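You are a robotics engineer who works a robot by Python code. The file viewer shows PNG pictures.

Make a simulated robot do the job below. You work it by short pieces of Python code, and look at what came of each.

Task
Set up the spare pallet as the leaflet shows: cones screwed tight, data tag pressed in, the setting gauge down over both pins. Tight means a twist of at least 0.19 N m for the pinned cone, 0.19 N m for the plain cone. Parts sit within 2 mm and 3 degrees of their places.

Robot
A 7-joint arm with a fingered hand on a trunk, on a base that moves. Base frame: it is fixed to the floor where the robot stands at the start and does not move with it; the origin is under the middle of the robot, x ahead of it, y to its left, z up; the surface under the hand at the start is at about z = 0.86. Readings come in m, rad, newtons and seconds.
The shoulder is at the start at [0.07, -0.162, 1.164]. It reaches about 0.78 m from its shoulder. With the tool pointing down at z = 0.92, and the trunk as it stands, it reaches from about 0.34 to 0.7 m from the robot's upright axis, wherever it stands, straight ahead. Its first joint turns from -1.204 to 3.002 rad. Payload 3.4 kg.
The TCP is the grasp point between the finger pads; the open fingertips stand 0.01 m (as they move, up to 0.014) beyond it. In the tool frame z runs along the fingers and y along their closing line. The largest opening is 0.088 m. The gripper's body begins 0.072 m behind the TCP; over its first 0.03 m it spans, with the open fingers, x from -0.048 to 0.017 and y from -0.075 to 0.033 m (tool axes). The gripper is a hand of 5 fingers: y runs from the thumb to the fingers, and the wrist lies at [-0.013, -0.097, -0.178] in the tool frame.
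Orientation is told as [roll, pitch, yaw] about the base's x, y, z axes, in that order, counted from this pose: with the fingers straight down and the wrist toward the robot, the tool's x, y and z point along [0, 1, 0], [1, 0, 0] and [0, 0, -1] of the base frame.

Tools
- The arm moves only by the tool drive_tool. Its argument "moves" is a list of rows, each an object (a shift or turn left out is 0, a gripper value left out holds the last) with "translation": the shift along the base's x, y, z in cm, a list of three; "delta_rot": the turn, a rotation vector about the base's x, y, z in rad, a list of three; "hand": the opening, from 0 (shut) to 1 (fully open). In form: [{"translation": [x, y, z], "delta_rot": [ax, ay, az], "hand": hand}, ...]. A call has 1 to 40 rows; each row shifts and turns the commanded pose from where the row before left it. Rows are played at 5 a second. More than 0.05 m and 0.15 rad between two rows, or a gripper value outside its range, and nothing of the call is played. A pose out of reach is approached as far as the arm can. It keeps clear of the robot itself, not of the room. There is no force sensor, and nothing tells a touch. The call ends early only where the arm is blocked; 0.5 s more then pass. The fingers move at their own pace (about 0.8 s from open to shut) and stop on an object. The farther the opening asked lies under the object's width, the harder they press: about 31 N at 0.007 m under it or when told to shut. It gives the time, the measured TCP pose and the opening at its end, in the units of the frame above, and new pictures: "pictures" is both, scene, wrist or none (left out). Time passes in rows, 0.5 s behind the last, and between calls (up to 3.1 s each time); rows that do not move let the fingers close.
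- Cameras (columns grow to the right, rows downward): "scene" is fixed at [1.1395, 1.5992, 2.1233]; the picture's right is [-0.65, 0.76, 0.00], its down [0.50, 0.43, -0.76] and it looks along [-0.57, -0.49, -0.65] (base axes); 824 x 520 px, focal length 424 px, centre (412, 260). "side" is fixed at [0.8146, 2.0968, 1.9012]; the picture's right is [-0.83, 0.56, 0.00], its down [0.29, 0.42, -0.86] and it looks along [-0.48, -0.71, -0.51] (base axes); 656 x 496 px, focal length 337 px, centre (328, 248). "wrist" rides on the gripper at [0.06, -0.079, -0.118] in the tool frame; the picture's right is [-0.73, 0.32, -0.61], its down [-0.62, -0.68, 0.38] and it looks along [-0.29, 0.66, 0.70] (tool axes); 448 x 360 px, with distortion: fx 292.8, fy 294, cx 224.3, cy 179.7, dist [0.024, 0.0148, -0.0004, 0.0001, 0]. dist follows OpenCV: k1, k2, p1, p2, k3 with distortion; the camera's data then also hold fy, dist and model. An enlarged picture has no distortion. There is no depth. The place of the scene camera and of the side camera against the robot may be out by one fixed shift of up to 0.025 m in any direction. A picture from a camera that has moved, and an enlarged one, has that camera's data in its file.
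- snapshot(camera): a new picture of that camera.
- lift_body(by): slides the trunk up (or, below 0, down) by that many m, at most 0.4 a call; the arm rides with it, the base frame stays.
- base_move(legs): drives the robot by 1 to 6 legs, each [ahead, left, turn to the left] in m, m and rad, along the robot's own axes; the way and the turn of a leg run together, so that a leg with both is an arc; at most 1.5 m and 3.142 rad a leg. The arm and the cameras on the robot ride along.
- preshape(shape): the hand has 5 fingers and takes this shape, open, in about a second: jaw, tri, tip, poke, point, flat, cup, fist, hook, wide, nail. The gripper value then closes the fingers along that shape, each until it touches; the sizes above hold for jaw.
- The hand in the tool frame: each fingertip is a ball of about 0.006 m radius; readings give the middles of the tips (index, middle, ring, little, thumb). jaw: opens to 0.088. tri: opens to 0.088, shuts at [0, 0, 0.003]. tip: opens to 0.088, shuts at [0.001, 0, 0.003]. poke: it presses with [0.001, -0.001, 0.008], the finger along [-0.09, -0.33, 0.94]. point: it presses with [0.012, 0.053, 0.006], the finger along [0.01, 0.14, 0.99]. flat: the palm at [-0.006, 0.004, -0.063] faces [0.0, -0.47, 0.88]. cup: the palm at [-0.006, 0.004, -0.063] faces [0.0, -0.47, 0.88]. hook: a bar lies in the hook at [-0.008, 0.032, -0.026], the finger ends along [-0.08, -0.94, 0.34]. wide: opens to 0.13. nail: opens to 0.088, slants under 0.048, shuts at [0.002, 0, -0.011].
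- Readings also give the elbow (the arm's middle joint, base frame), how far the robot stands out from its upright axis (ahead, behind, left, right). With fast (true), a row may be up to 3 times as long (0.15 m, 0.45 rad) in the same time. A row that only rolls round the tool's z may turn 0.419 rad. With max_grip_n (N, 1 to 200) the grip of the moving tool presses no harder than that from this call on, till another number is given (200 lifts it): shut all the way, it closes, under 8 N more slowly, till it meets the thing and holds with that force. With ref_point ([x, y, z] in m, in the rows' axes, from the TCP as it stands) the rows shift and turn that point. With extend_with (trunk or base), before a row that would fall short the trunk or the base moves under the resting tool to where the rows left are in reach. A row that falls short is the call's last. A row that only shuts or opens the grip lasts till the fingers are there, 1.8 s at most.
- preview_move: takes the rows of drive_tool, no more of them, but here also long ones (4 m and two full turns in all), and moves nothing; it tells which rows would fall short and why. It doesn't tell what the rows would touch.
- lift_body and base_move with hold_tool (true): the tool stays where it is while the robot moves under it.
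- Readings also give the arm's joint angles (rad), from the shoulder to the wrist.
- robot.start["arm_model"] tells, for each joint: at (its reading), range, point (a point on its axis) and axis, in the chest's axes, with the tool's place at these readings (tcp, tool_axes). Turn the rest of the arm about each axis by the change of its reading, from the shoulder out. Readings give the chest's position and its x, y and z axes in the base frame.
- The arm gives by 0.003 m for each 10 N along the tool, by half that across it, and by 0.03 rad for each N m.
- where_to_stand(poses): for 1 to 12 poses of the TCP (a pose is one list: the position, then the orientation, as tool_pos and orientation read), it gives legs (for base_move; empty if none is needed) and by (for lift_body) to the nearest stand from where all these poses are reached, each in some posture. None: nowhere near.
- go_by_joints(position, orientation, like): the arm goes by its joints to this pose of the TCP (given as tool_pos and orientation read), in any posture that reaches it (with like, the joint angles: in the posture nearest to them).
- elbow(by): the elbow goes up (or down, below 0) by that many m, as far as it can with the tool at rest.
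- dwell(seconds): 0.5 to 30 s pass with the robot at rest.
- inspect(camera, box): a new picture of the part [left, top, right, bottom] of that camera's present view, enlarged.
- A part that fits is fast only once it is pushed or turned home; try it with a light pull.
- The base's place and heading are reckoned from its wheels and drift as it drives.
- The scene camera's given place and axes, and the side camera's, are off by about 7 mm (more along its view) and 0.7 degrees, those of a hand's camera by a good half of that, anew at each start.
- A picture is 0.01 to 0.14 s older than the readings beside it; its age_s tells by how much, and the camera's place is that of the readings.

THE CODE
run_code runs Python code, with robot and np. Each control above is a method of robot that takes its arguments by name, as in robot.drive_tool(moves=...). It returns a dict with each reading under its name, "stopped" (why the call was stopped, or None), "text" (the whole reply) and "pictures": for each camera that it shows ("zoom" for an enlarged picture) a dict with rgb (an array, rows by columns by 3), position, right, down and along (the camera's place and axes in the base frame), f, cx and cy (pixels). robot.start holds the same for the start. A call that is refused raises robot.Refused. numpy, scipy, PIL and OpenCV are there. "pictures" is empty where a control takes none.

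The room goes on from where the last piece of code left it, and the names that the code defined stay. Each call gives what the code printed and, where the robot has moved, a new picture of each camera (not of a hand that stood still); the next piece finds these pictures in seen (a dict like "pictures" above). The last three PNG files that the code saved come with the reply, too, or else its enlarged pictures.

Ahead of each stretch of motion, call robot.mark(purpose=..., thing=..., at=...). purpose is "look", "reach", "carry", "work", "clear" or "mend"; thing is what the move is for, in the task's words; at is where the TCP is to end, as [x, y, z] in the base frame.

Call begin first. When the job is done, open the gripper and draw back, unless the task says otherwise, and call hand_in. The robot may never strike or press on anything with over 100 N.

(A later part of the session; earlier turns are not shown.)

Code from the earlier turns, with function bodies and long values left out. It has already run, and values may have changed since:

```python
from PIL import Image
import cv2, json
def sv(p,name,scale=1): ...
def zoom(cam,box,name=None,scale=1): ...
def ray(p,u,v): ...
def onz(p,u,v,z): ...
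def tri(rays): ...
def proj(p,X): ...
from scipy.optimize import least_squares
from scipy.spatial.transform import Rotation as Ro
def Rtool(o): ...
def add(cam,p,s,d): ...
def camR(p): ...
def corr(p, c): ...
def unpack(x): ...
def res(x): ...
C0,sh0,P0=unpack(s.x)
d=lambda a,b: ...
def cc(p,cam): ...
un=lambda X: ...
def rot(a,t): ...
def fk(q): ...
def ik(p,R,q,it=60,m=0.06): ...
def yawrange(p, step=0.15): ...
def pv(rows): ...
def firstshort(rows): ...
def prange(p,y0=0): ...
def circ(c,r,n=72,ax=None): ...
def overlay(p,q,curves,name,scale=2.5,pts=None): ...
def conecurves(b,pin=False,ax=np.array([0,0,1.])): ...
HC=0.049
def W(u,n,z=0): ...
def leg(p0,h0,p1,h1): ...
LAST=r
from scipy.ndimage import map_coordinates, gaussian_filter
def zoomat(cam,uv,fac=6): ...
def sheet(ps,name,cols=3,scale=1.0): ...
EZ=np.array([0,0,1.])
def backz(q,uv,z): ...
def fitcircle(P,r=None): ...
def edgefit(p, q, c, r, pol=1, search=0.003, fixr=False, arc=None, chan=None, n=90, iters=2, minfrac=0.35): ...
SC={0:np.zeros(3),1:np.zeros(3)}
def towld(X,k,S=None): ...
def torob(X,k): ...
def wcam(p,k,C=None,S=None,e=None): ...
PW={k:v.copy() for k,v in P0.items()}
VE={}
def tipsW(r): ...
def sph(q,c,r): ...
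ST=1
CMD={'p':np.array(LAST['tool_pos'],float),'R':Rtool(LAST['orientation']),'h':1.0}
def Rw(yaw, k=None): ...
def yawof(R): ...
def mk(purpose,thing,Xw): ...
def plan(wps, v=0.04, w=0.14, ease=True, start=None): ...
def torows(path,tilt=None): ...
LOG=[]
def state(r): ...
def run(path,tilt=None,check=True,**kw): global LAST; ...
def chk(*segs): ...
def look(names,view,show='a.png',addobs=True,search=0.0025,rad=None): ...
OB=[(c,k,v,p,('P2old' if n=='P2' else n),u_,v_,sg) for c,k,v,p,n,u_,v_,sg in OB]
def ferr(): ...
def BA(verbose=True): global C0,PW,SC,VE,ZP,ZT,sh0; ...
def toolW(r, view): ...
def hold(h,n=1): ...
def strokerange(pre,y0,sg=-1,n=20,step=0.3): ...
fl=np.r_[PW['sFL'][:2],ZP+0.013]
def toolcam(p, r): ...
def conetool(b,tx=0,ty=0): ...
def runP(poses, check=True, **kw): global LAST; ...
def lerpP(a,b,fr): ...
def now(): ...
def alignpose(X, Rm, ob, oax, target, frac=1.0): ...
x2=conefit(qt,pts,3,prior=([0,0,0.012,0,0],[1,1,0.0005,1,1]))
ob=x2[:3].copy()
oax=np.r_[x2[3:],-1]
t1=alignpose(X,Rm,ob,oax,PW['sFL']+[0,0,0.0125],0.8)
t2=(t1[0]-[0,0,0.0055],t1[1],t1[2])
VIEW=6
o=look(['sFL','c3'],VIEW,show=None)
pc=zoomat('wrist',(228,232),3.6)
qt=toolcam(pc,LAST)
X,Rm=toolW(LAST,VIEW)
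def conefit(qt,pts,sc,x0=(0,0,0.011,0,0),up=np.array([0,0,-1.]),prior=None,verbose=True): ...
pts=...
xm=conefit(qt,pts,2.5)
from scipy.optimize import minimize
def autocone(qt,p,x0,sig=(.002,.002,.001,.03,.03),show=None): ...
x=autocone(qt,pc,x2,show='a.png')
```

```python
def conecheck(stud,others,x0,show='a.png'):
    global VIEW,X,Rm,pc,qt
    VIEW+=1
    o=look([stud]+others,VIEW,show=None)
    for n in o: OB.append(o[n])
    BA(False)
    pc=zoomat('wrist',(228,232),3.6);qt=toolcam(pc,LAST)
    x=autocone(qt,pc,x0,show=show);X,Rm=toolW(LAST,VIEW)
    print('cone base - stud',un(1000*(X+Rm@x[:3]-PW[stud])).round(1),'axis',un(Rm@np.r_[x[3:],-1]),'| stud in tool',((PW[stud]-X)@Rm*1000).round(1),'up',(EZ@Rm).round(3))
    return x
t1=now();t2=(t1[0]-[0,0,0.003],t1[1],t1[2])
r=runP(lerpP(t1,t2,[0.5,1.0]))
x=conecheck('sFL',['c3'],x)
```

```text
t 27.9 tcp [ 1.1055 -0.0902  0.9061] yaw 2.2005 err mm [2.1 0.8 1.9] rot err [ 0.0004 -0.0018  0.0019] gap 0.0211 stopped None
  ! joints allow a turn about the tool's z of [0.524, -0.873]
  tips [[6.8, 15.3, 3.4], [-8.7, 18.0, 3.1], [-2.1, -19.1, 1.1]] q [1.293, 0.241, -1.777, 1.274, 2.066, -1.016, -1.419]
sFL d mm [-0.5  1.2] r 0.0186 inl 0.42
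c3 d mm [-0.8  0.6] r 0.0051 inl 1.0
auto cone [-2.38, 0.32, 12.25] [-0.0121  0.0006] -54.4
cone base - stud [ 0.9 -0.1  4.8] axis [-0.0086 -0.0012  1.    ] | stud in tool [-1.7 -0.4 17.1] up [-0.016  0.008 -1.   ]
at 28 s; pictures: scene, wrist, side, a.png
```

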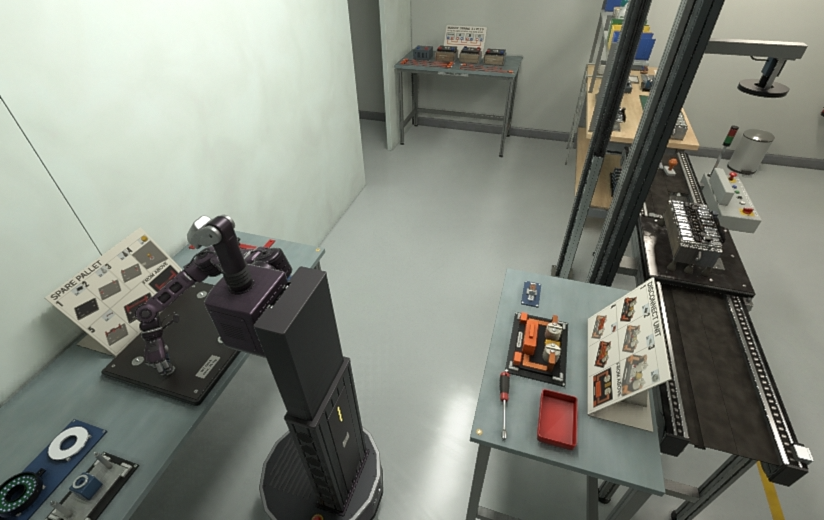

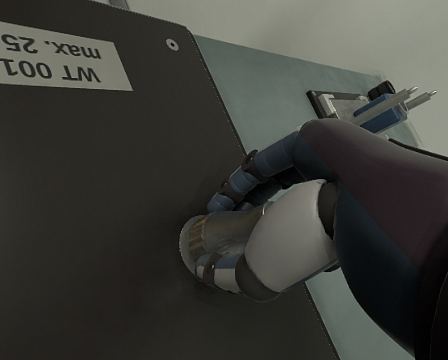

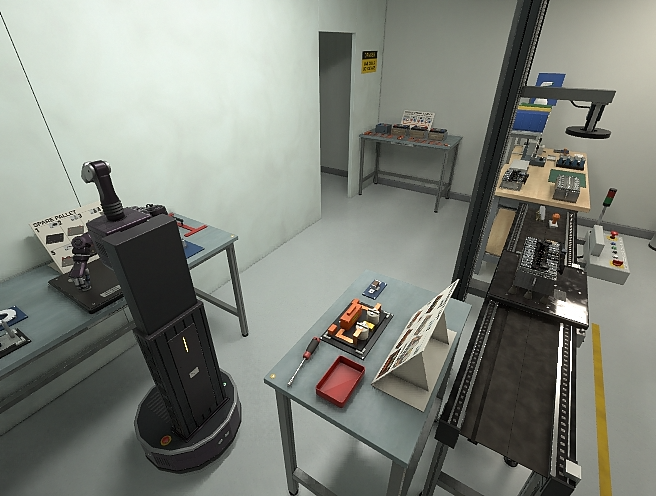

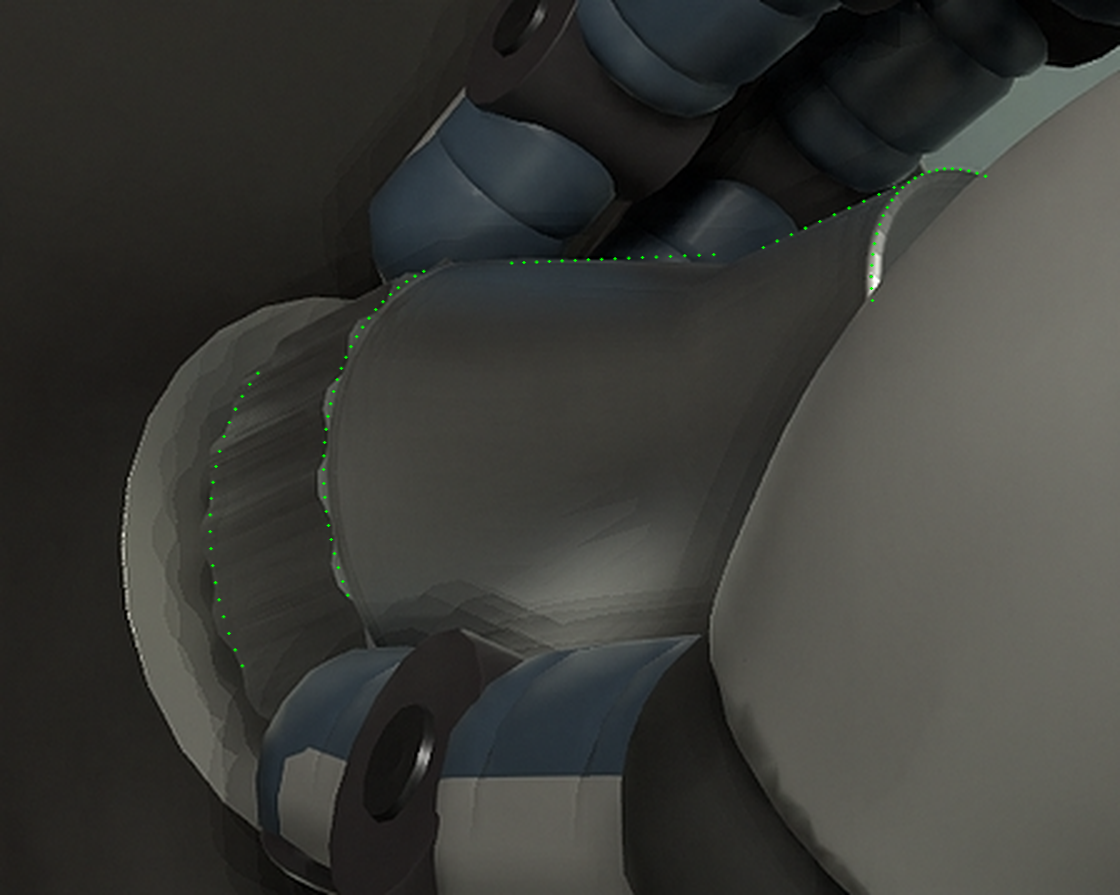

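```python
def turnposes(start,pt,dyaw,dz=0,step=0.148,h=None,ease=True):
    # turn about the vertical through tool point pt
    p,R,h0=start;c=p+R@pt;n=int(np.ceil(abs(dyaw)/step-1e-9));wt=np.ones(n)
    if ease and n>3:
        wt=np.r_[0.5,np.ones(int(np.ceil(abs(dyaw)/step-1.0))),0.5]
    fr=np.cumsum(wt)/wt.sum();out=[]
    for t in fr:
        Q=rot(EZ,dyaw*t);out.append((c+Q@(p-c)+[0,0,dz*t],Q@R,h0 if h is None else h))
    return out
mk('work','pinned cone',fl)
ax_t=np.array([-0.0023,0.0002,0.004])
r=runP(turnposes(now(),ax_t,-3.1,-0.001))
x=conecheck('sFL',['sBL','c4','c5','ring','sFR','sBR','c1'],x)
psc=zoom('scene',[135,335,195,385],'b.png',1.4)
```

```text
t 32.8 tcp [ 1.1089 -0.0973  0.9048] yaw -0.9026 err mm [ 2.3 -2.8  1.6] rot err [-0.0037 -0.0067 -0.001 ] gap 0.0213 stopped None
  ! joints allow a turn about the tool's z of [0.349, -3.84]
  tips [[6.8, 15.3, 3.4], [-7.0, 17.4, 1.4], [1.3, -18.7, 2.2]] q [1.618, -0.29, -2.318, 1.457, 1.401, -1.408, 2.719]
sFL d mm [ 0.  -3.6] r 0.019 inl 0.28
sBL d mm [ 0.3 -3.5] r 0.0188 inl 0.98
c5 d mm [ 0.5 -3.3] r 0.0051 inl 0.98
ring d mm [ 1.3 -0.8] r 0.0194 inl 0.36
sFR d mm [0.2 2.1] r 0.0188 inl 0.23
sBR d mm [ 2.6 -3.1] r 0.0187 inl 0.76
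c1 d mm [ 2.2 -2.8] r 0.0051 inl 0.67
auto cone [-2.42, 1.83, 11.57] [-0.0194  0.0121] -50.6
cone base - stud [-1.5 -0.4  2.7] axis [-0.0106  0.0055  1.0002] | stud in tool [-1.8  0.4 14.3] up [-0.008  0.007 -1.   ]
at 33 s; pictures: scene, wrist, side, a.png, b.png
```

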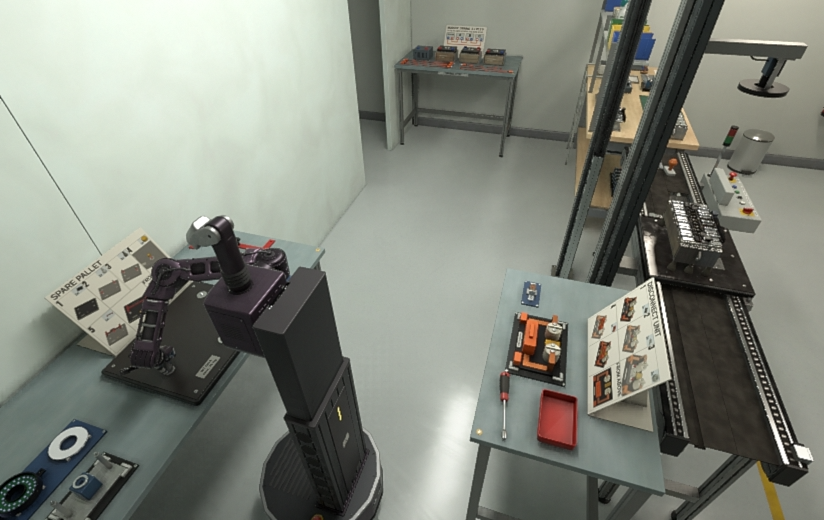

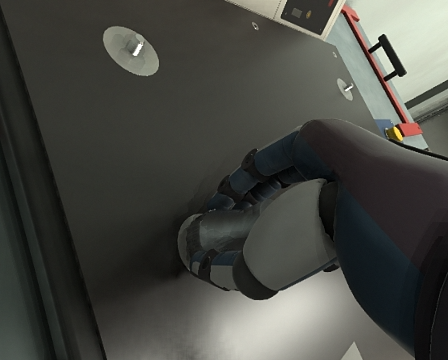

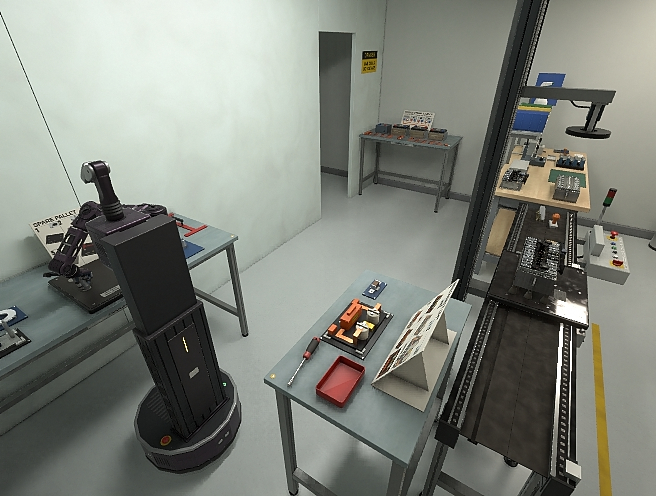

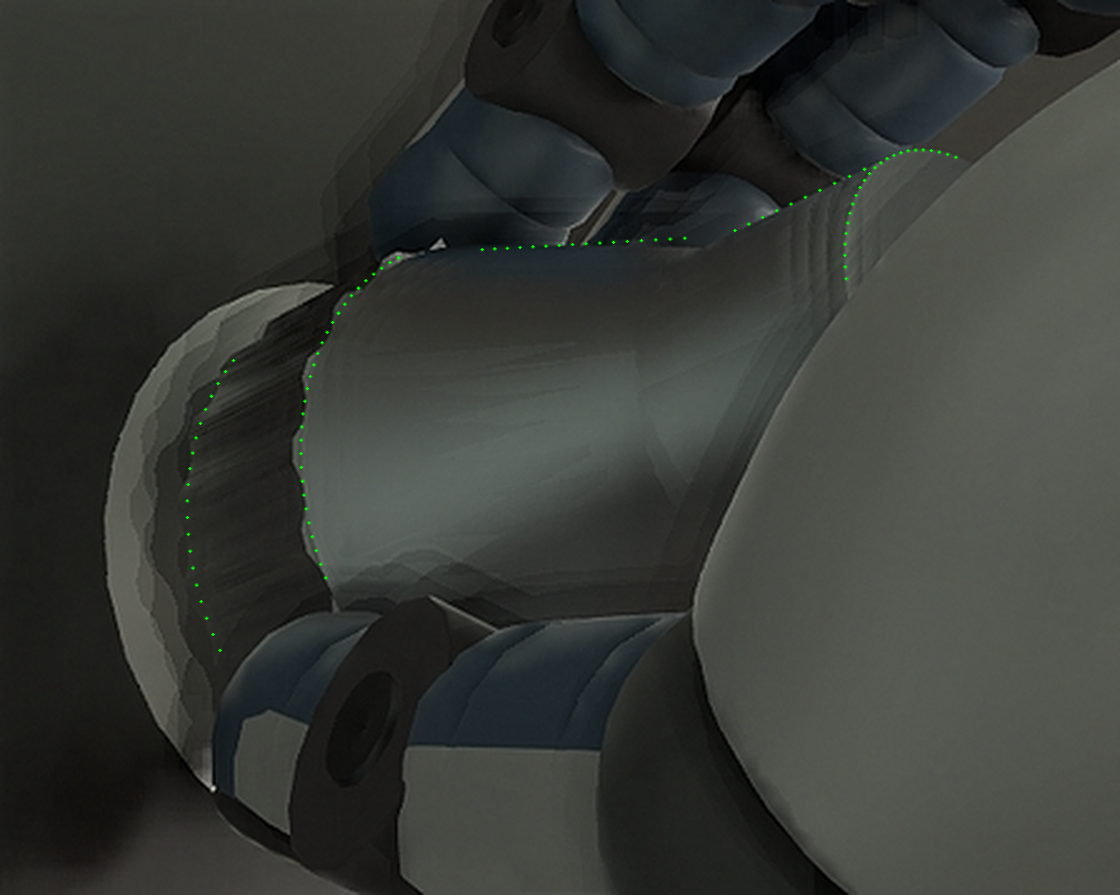

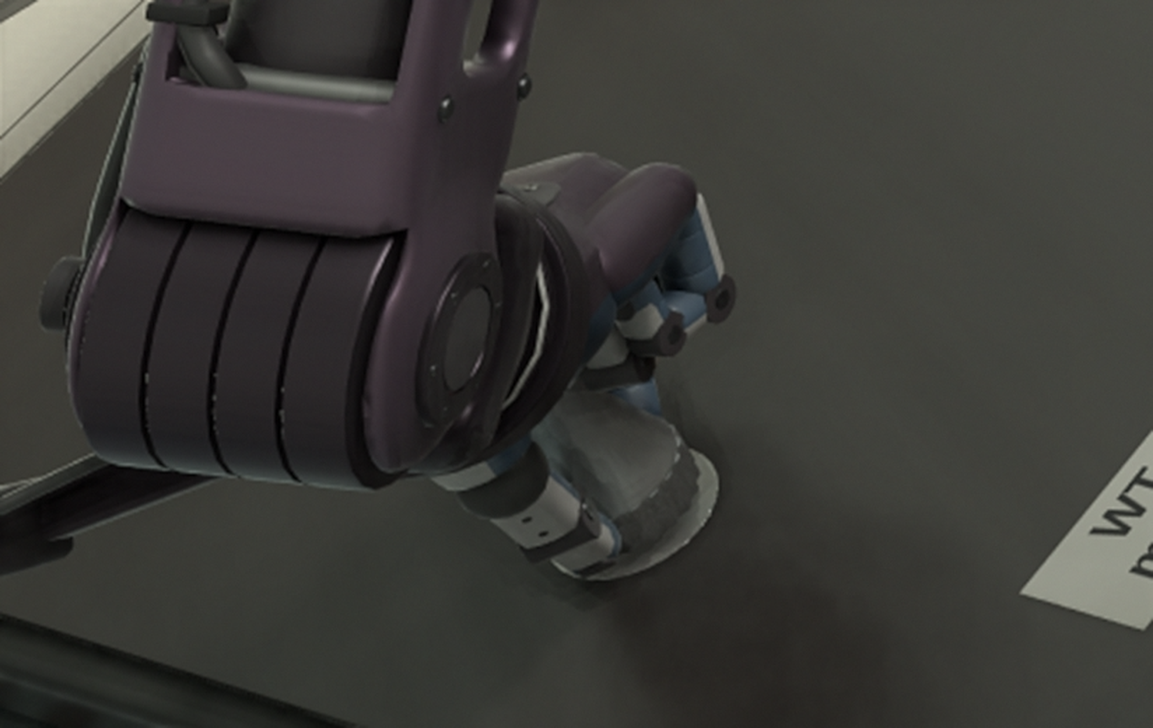

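```python
OB=[o for o in OB if not(o[2]==VIEW and o[4] in('ring','sFR','sFL'))]
s=BA()
print(LAST['elbow'],un(np.array(LAST['elbow'])))
X,Rm=toolW(LAST,VIEW);print('stud in tool',((PW['sFL']-X)@Rm*1000).round(1))
q=wcam(pc,ST,e=VE[VIEW])
overlay(pc,q,[circ(PW['sFL'],0.0188)]+conecurves(PW['sFL']+[0,0,0.003]),'a.png')
def cc(p,cam):
    q=corr(p,C0[cam]);q['position']=q['position']+sh0;return q
psc=zoom('scene',[158,358,182,380])
overlay(psc,cc(psc,'scene'),[circ(PW['sFL'],0.0188)]+conecurves(PW['sFL']+[0,0,0.003])[:2],'b.png',1.4)
```

```text
cost 27.4 n 107 wrist [-0.0001 -0.0013 -0.0075  0.0056  0.0002  0.0008]
SC {0: array([0., 0., 0.]), 1: array([ 0.0119, -0.006 , -0.018 ])}
zs {'pal': 0.8894, 'tray': 0.8696, 'g': 0.869, 'cone': 0.9183}
  view 5 [-0.  -0.4 -0.2] [-0.3 -0.  -0.2]
  view 6 [ 0.5 -0.6 -0.2] [-0.6 -0.3 -0.4]
  view 7 [ 0.  -1.   0.4] [-0.  -0.3 -0.7]
  view 8 [-0.1  1.6 -0.2] [ 0.4  1.5 -1. ]
[0.9001, 0.3857, 1.2601] [ 0.9792 -0.0061  1.2601]
stud in tool [-2.7  0.3 15.3]
at 33 s; pictures: a.png, b.png
```

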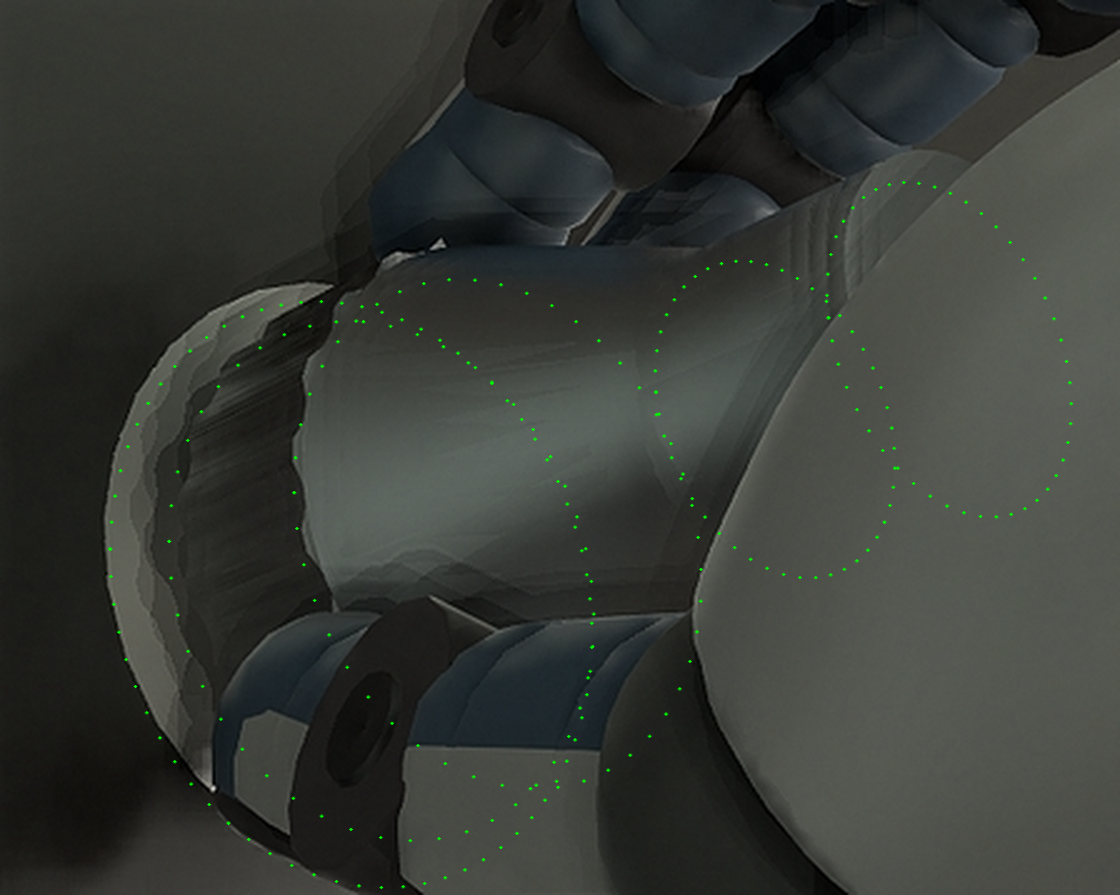

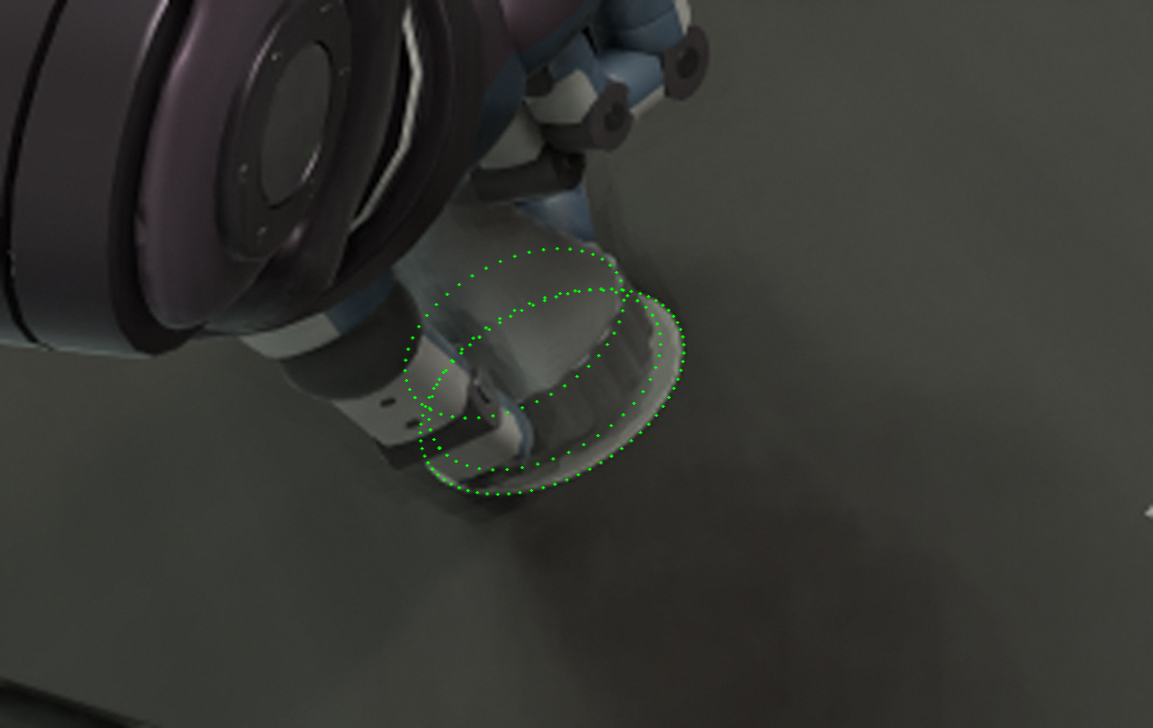

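```python
def edgemap(p,sm=1.0):
    rgb=p['rgb'].astype(float)
    gx=gaussian_filter(rgb,(sm,sm,0),order=(0,1,0));gy=gaussian_filter(rgb,(sm,sm,0),order=(1,0,0))
    E=np.sqrt((gx**2+gy**2).sum(2))*sm;return E/(E+8)
def height(p,stud,k=None,show=None,c0=None,e=None):
    q=wcam(p,ST if k is None else k,e=e);c=PW[stud].copy() if c0 is None else c0
    d=q['position']-c;az=np.arctan2(d[1],d[0])
    # visible rim of the pad: from the thumb round to the index side
    f=edgefit(p,q,c,0.0188,search=0.0045,fixr=True,arc=(az-1.45,az+0.45),n=70,iters=3,minfrac=0.2)
    c=f['c'];E=edgemap(p);hs=np.arange(-0.002,0.012,0.00005);sc=[]
    def mod(h):
        a=az-np.linspace(0.0,1.45,40);b=az-np.linspace(0.45,2.1,24)
        return np.vstack([c+np.stack([0.0162*np.cos(a),0.0162*np.sin(a),0*a+h+0.012],1),c+np.stack([0.0088*np.cos(b),0.0088*np.sin(b),0*b+h+HC],1)])
    for h in hs:
        uv=proj(q,mod(h));v=map_coordinates(E,[uv[:,1],uv[:,0]],order=1);sc.append([v[:40].mean(),v[40:].mean()])
    sc=gaussian_filter(np.array(sc),(3,0));h=hs[np.argmax(sc[:,0])];h2=hs[np.argmax(sc[:,1])]
    print(stud,'pad off',(1000*(un(c)-un(PW[stud]))).round(1)[:2],'inl',round(f['inl'],2),'height by knurl %.2f by top %.2f'%(h*1000,h2*1000))
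    if show: overlay(p,q,[circ(c,0.0188),mod(h)],show,2.5)
    return h,c,q
for o_ in OB:
    if o_[4]=='sFL' and o_[0]=='wrist' and o_[2]>=5: print(o_[2]);height(o_[3],'sFL')
h,c,q=height(pc,'sFL',show='a.png')
```

```text
5
sFL pad off [0.2 0.4] inl 1.0 height by knurl 1.60 by top 0.35
6
Traceback (most recent call last):
  File "code36", line 22, in <module>
    if o_[4]=='sFL' and o_[0]=='wrist' and o_[2]>=5: print(o_[2]);height(o_[3],'sFL')
                                                                  ~~~~~~^^^^^^^^^^^^^
  File "code36", line 11, in height
    c=f['c'];E=edgemap(p);hs=np.arange(-0.002,0.012,0.00005);sc=[]
      ~^^^^^
TypeError: 'NoneType' object is not subscriptable
at 33 s; pictures: none, as the robot has not moved
```

```python
def edgefit(p,q,c,r,pol=1,search=0.003,fixr=False,arc=None,chan=None,n=90,iters=2,minfrac=0.35):
    g=p['rgb'].astype(float); g=g.mean(2) if chan is None else g@np.array(chan,float)
    g=gaussian_filter(g,0.8);H,Wd=g.shape;c=np.array(c,float);r0=r
    for it in range(iters):
        a=np.linspace(*(arc or (0,2*np.pi)),n,endpoint=False); pts=[];st=[]
        for t in a:
            s=np.linspace(-search,search,81);d=np.array([np.cos(t),np.sin(t),0])
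            X=c+np.outer(r+s,d);uv=proj(q,X)
            if uv[:,0].min()<1 or uv[:,1].min()<1 or uv[:,0].max()>Wd-2 or uv[:,1].max()>H-2: continue
            v=map_coordinates(g,[uv[:,1],uv[:,0]],order=1);dv=-np.gradient(v)*pol if pol else np.abs(np.gradient(v))
            dv=gaussian_filter(dv,1.0);k=np.argmax(dv[1:-1])+1
            den=dv[k-1]-2*dv[k]+dv[k+1];off=0.5*(dv[k-1]-dv[k+1])/den if den<0 else 0
            pts.append(c+(r+s[k]+np.clip(off,-1,1)*(s[1]-s[0]))*d);st.append(dv[k])
        if len(pts)<10: return None
        pts=np.array(pts);st=np.array(st);ok=st>minfrac*np.percentile(st,80);pts=pts[ok]
        f=lambda x:np.linalg.norm(pts[:,:2]-x[:2],axis=1)-(r0 if fixr else x[2])
        x=c[:2] if fixr else np.r_[c[:2],r]
        for fs in (0.001,0.00015): s_=least_squares(f,x,loss='cauchy',f_scale=fs,x_scale=0.001);x=s_.x
        e=s_.fun;r=r0 if fixr else x[2];c=np.r_[x[:2],c[2]];search=max(search*0.4,min(search,0.0008))
    return dict(c=c,r=r,inl=float(np.sum(np.abs(e)<0.00025)/n),uv=proj(q,c)[0],pts=pts)
for o_ in OB:
    if o_[4]=='sFL' and o_[0]=='wrist' and o_[2]>=6: print(o_[2]);height(o_[3],'sFL')
h,c,q=height(pc,'sFL',show='a.png')
```

```text
6
sFL pad off [-0.3  0.7] inl 1.0 height by knurl 7.95 by top 6.75
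7
sFL pad off [-0.2  1. ] inl 1.0 height by knurl 5.85 by top 4.65
sFL pad off [ 0.  -3.1] inl 1.0 height by knurl 5.40 by top 4.80
at 33 s; pictures: a.png
```

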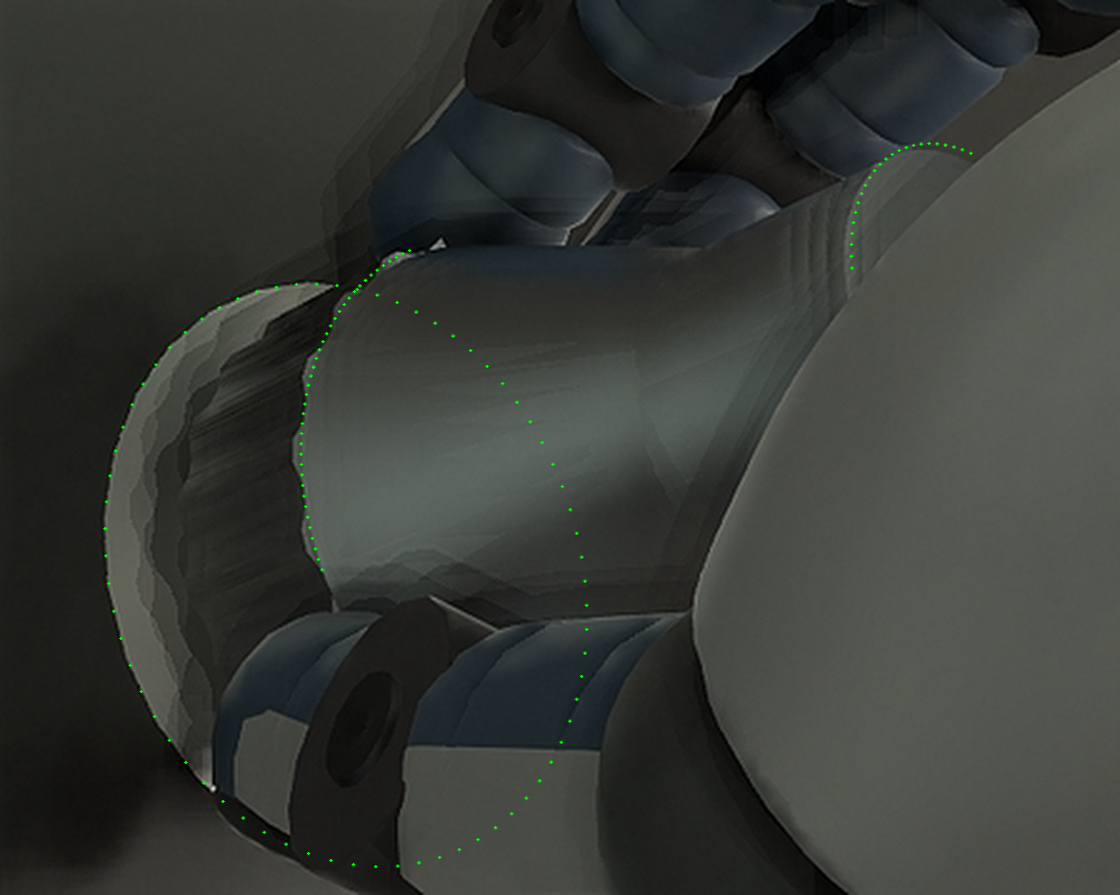

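```python
def studtool(c,r=None):
    # stud (as seen in this view, uncorrected frame) in tool frame
    r=r or LAST;Xr=towld(np.array(r['tool_pos']),ST);Rr=rot(EZ,SC[ST][2])@Rtool(r['orientation'])
    return (c-Xr)@Rr,EZ@Rr
print(studtool(c))
# commanded axis for a centred grip: from the earlier views at both ends of the stroke
def cmd_axis_for(c):  # where to command the TCP so that it is truly over the stud, from this view
    Xr=towld(np.array(LAST['tool_pos']),ST);return towld(CMD['p'],ST)+(c-Xr)
A_end=cmd_axis_for(c);print('end',un(A_end))
print('start of stroke: cmd',un(towld(np.array(LOG[-2]['tool_pos']),ST)))
r=runP([(CMD['p'],CMD['R'],0.5)])
pc=zoomat('wrist',(228,232),3.6)
h,c,q=height(pc,'sFL',show='a.png');print(studtool(c));A_end=cmd_axis_for(c);print('end',un(A_end))
```

```text
(array([-0.00188928,  0.00119841,  0.01541703]), array([-0.00699977,  0.00699994, -0.999951  ]))
end [ 1.105  -0.0937  0.8878]
start of stroke: cmd [ 1.1061 -0.0903  0.9061]
t 34.9 tcp [ 1.1081 -0.0927  0.9048] yaw -0.9003 err mm [0.8 1.8 1.6] rot err [-0.0014 -0.      0.001 ] gap 0.0437 stopped None
  ! joints allow a turn about the tool's z of [0.349, -3.84]
  tips [[7.9, 27.8, 4.1], [-6.6, 27.8, 4.2], [-0.2, -29.2, 3.3]] q [1.613, -0.29, -2.32, 1.461, 1.401, -1.41, 2.719]
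sFL pad off [ 0.8 -2. ] inl 1.0 height by knurl 5.15 by top 4.20
(array([0.00236668, 0.00150748, 0.01537559]), array([-0.01399909,  0.00799991, -0.99987   ]))
end [ 1.1073 -0.0972  0.8878]
at 35 s; pictures: scene, wrist, side, a.png
```

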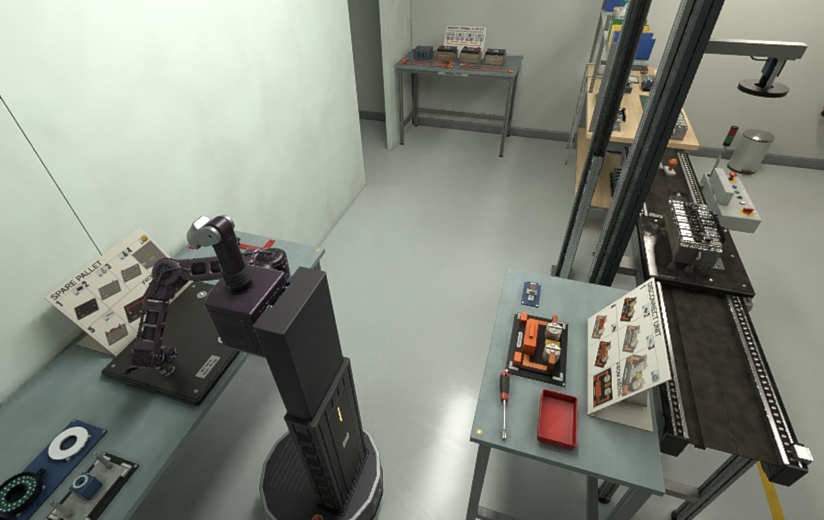

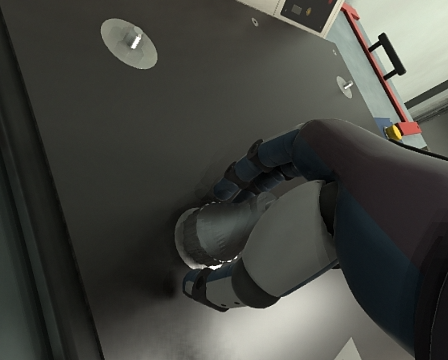

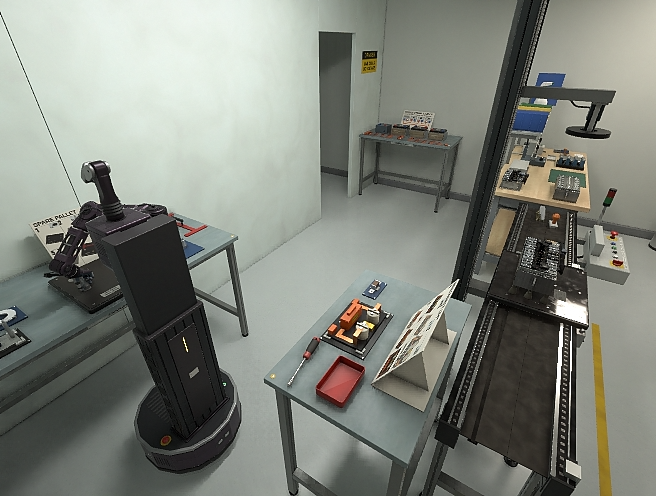

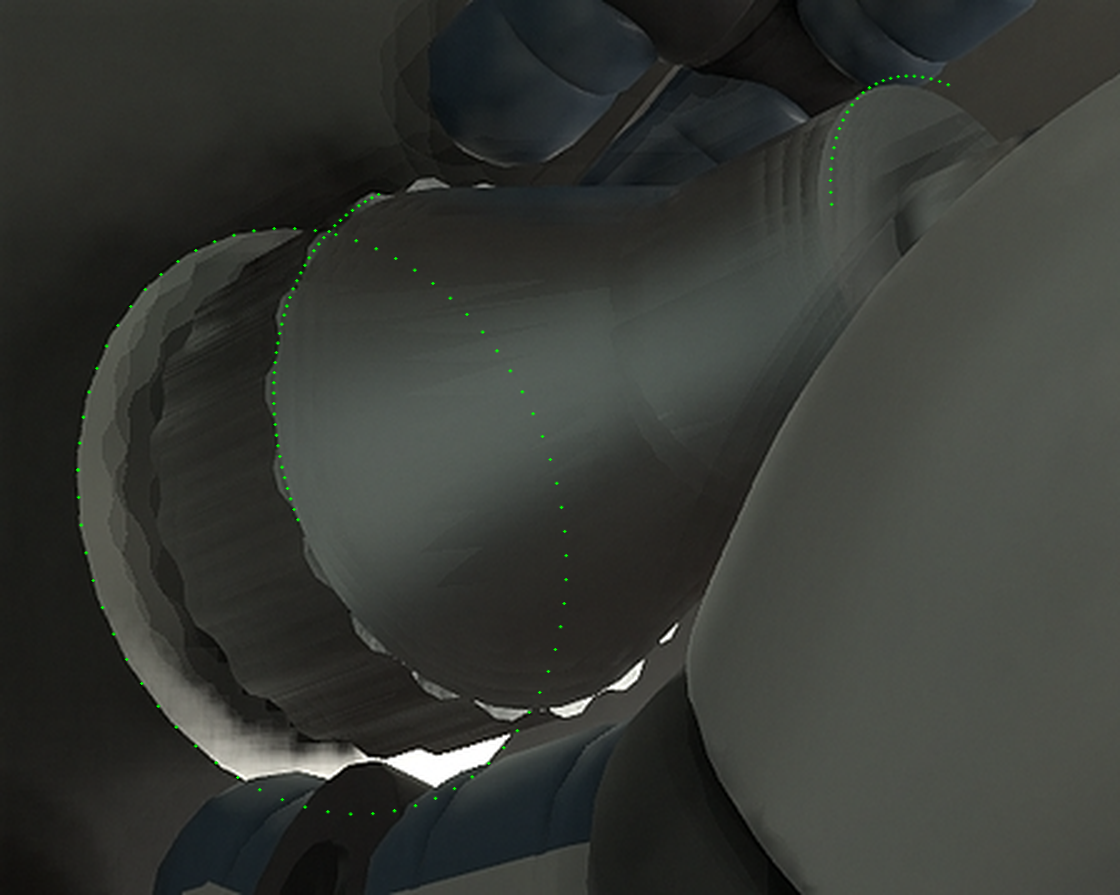

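```python
def runRef(poses,pt,check=True,**kw):
    # as runP, but rows are told about the tool point pt, so that turns about it are pure rolls
    global LAST
    ref=CMD['R']@pt;p=CMD['p']+ref;R=CMD['R'].copy();rows=[]
    for X,Rn,h in poses:
        c=X+Rn@pt;t=(c-p)*100;t[np.abs(t)<1e-7]=0;w=Ro.from_matrix(Rn@R.T).as_rotvec();w[np.abs(w)<1e-9]=0
        rows.append({'translation':[float(a) for a in t],'delta_rot':[float(a) for a in w],'hand':float(h)});p=c;R=Rn
    if check:
        p=CMD['p'].copy();R=CMD['R'].copy();rr=[]
        for X,Rn,h in poses:
            rr.append({'translation':[float(a) for a in (X-p)*100],'delta_rot':[float(a) for a in Ro.from_matrix(Rn@R.T).as_rotvec()]});p=X;R=Rn
        k,t=firstshort(rr)
        if check=='only': return k,t[:110]
        if k is not None or t.startswith('REF'): raise RuntimeError(t)
    r=robot.drive_tool(moves=rows,ref_point=[float(a) for a in ref],**kw);LAST=r
    R=poses[-1][1];y=yawof(R);y+=2*np.pi*np.round((CMD['yaw']+sum(x['delta_rot'][2] for x in rows)-y)/(2*np.pi))
    CMD.update(p=poses[-1][0].copy(),R=R,h=poses[-1][2],yaw=y);LOG.append(r);state(r)
    known={'stopped','text','time_s','tool_pos','orientation','finger_gap','shape','fingertips','joint angles','elbow','trunk travel left (down, up)','robot x, y, heading','stands out','chest position','chest axes','pictures',"joints allow a turn about the tool's z of"}
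    for k in r:
        if k not in known: print('  !',k,r[k])
    print('  tips',(np.array(r['fingertips'])[[0,1,4]]*1000).round(1).tolist(),'q',r['joint angles'])
    return r
def axpose(cen,pt,yaw,h):
    R=Rw(yaw);return (cen-R@pt,R,h)
def roll(cen,pt,y0,y1,h,step):
    n=max(1,int(np.ceil(abs(y1-y0)/step-1.0)));wt=np.r_[0.5,np.ones(n),0.5] if abs(y1-y0)>2*step else np.ones(int(np.ceil(abs(y1-y0)/step)))
    return [axpose(cen,pt,y0+(y1-y0)*t,h) for t in np.cumsum(wt)/wt.sum()]
CEN=torob(W(1.1062,-0.0943,towld(CMD['p'],ST)[2]),ST);PTV=np.array([-0.003,-0.001,0])   # commanded centre; tool point that the camera sees as the TCP
PT=PTV+[-0.0008,0.0003,0]
def cycle(cen,y0,y1,ycur=None,ho=0.55):
    ycur=CMD['yaw'] if ycur is None else ycur
    return [axpose(cen,PT,ycur+0.1,ho)]+roll(cen,PT,ycur+0.1,y0,ho,0.3),[axpose(cen,PT,y0,0.0)],roll(cen,PT,y0,y1,0.0,0.2)
for y0,y1 in [(2.3,-1.0),(2.5,-1.0),(2.7,-1.0),(2.5,-1.2)]:
    a,b,c_=cycle(CEN,y0,y1);print(y0,y1,len(a),len(c_),runRef(a+b+c_,PT,check='only'))
```

```text
2.3 -1.0 13 18 (None, 'every row is in reach\nfingertips at the last pose, as now bent (base frame): [[1.041, 0.337, 0.9], [1.028, 0.3')
2.5 -1.0 14 19 (None, 'every row is in reach\nfingertips at the last pose, as now bent (base frame): [[1.041, 0.337, 0.9], [1.028, 0.3')
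2.7 -1.0 14 20 (None, 'every row is in reach\nfingertips at the last pose, as now bent (base frame): [[1.041, 0.337, 0.9], [1.028, 0.3')
2.5 -1.2 14 20 (None, 'every row is in reach\nfingertips at the last pose, as now bent (base frame): [[1.035, 0.338, 0.9], [1.024, 0.3')
at 35 s; pictures: scene, wrist, side
```

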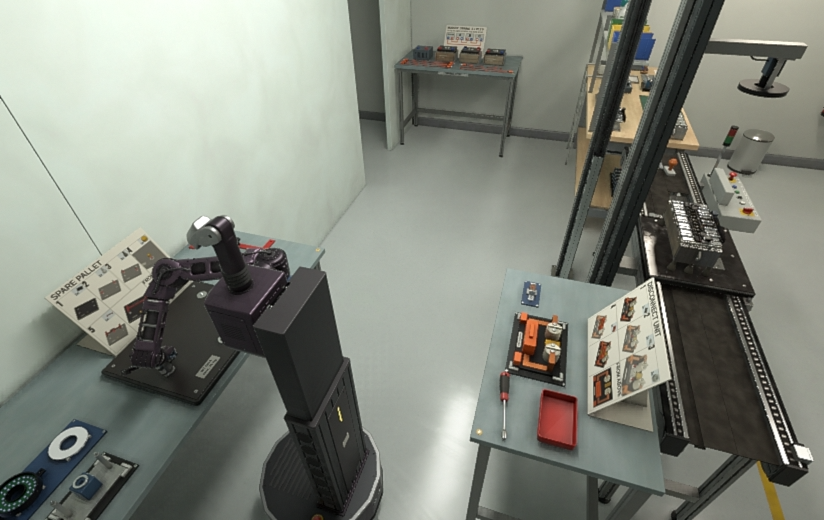

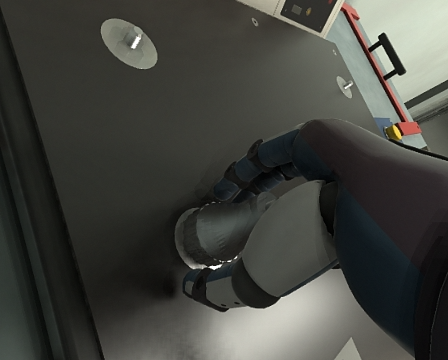

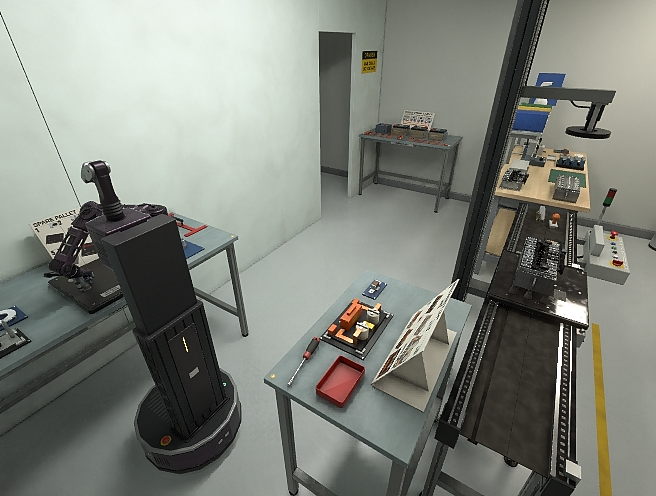

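```python
a,b,c_=cycle(CEN,2.6,-1.0)
r=runRef(a,PT)
def peek(stud,show='a.png'):
    global pc
    pc=zoomat('wrist',(228,232),3.6);h,c,q=height(pc,stud,show=show);t,up=studtool(c)
    g=t+up*(t[2]-0.003)
    print('   stud axis at finger height',(g[:2]*1000).round(1),'pad below TCP %.1f'%(t[2]*1000),'up',up.round(3))
    return h,t,up,g
h,t,up,g=peek('sFL')
```

```text
t 38.2 tcp [ 1.1029 -0.092   0.9035] yaw 2.5987 err mm [-0.4 -0.3  0.3] rot err [ 0.0054 -0.0056 -0.0013] gap 0.0469 stopped None
  tips [[8.6, 30.1, 4.1], [-7.4, 29.9, 4.1], [0.6, -30.7, 1.8]] q [1.491, 0.005, -2.21, 1.031, -0.557, 1.148, 1.145]
sFL pad off [0.  0.5] inl 1.0 height by knurl 5.45 by top 4.70
   stud axis at finger height [-4.1  1.5] pad below TCP 14.1 up [-0.005  0.006 -1.   ]
at 38 s; pictures: scene, wrist, side, a.png
```

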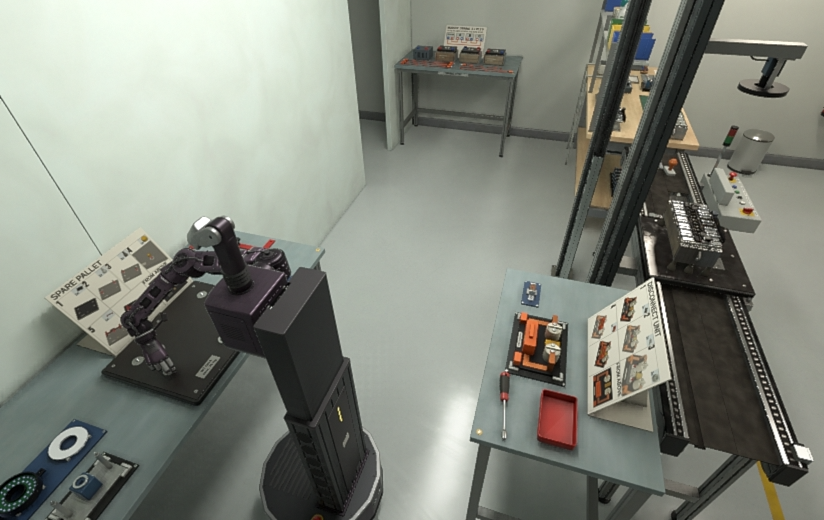

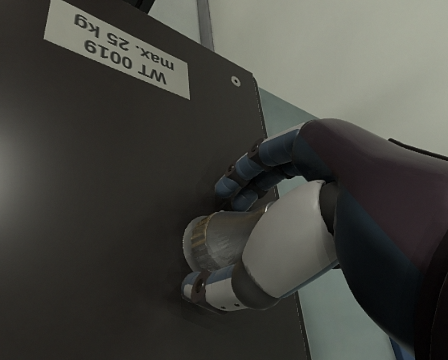

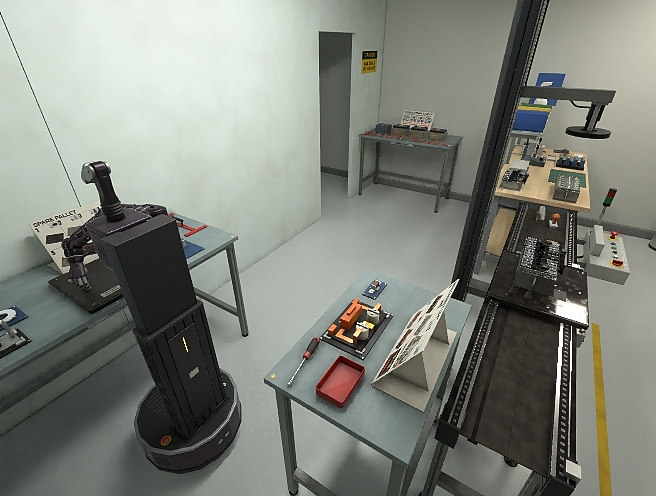

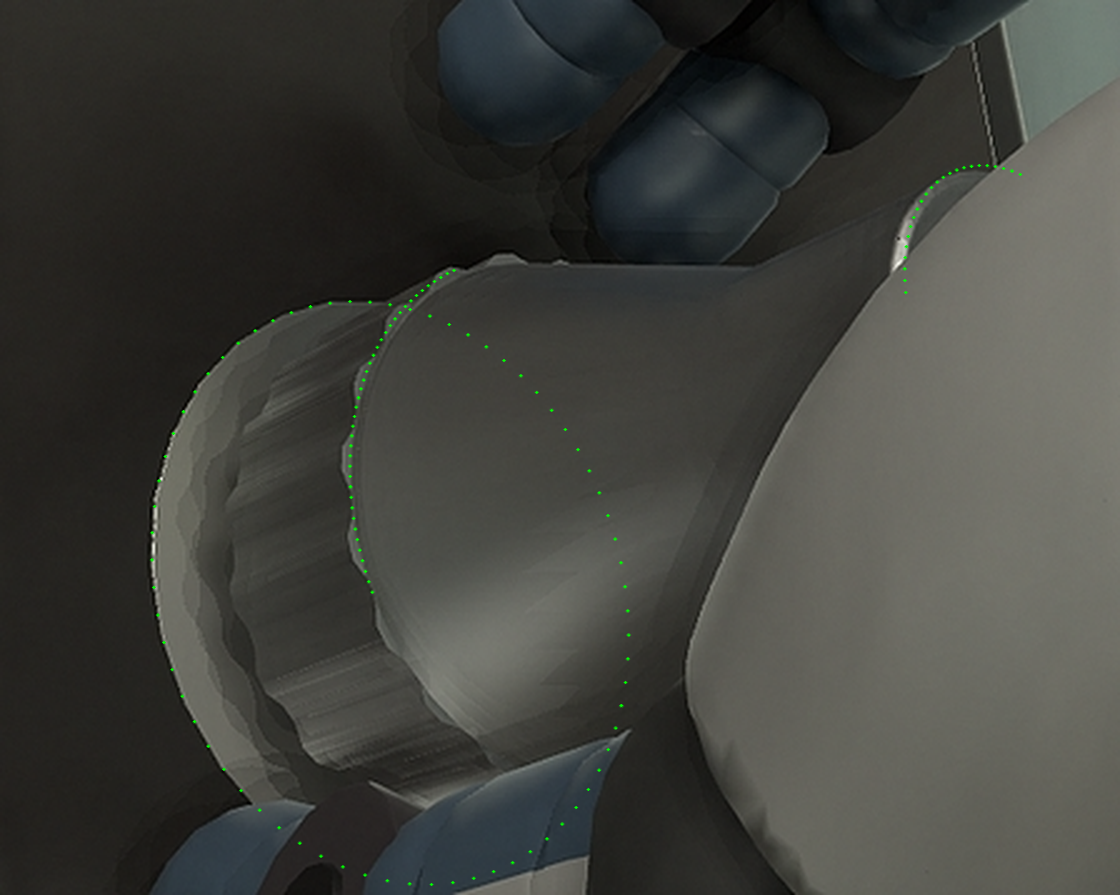

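```python
CEN=torob(W(1.1074,-0.0947,towld(CMD['p'],ST)[2]+0.0005),ST);PTV=np.array([-0.0013,-0.0015,0]);PT=PTV+[-0.0015,0.0003,0]
poses=[axpose(CEN,PT,2.6,0.45),axpose(CEN,PT,2.6,0.0)]+roll(CEN,PT,2.6,-1.0,0.0,0.2)
print(runRef(poses,PT,check='only'))
r=runRef(poses,PT)
h,t,up,g=peek('sFL')
```

```text
(None, 'every row is in reach\nfingertips at the last pose, as now bent (base frame): [[1.04, 0.335, 0.901], [1.028, 0.')
t 43.5 tcp [ 1.1093 -0.0987  0.9035] yaw -1.0063 err mm [ 1.4 -1.  -0.2] rot err [ 0.0011  0.0017 -0.0063] gap 0.0205 stopped None
  tips [[9.5, 12.6, 2.6], [-8.1, 17.1, 2.9], [0.7, -19.3, 2.2]] q [1.564, -0.304, -2.328, 1.374, 1.435, -1.417, 2.758]
sFL pad off [-0.6 -2.4] inl 1.0 height by knurl 4.60 by top 4.00
   stud axis at finger height [-3.8  0.6] pad below TCP 14.1 up [-0.002  0.    -1.   ]
at 43 s; pictures: scene, wrist, side, a.png
```

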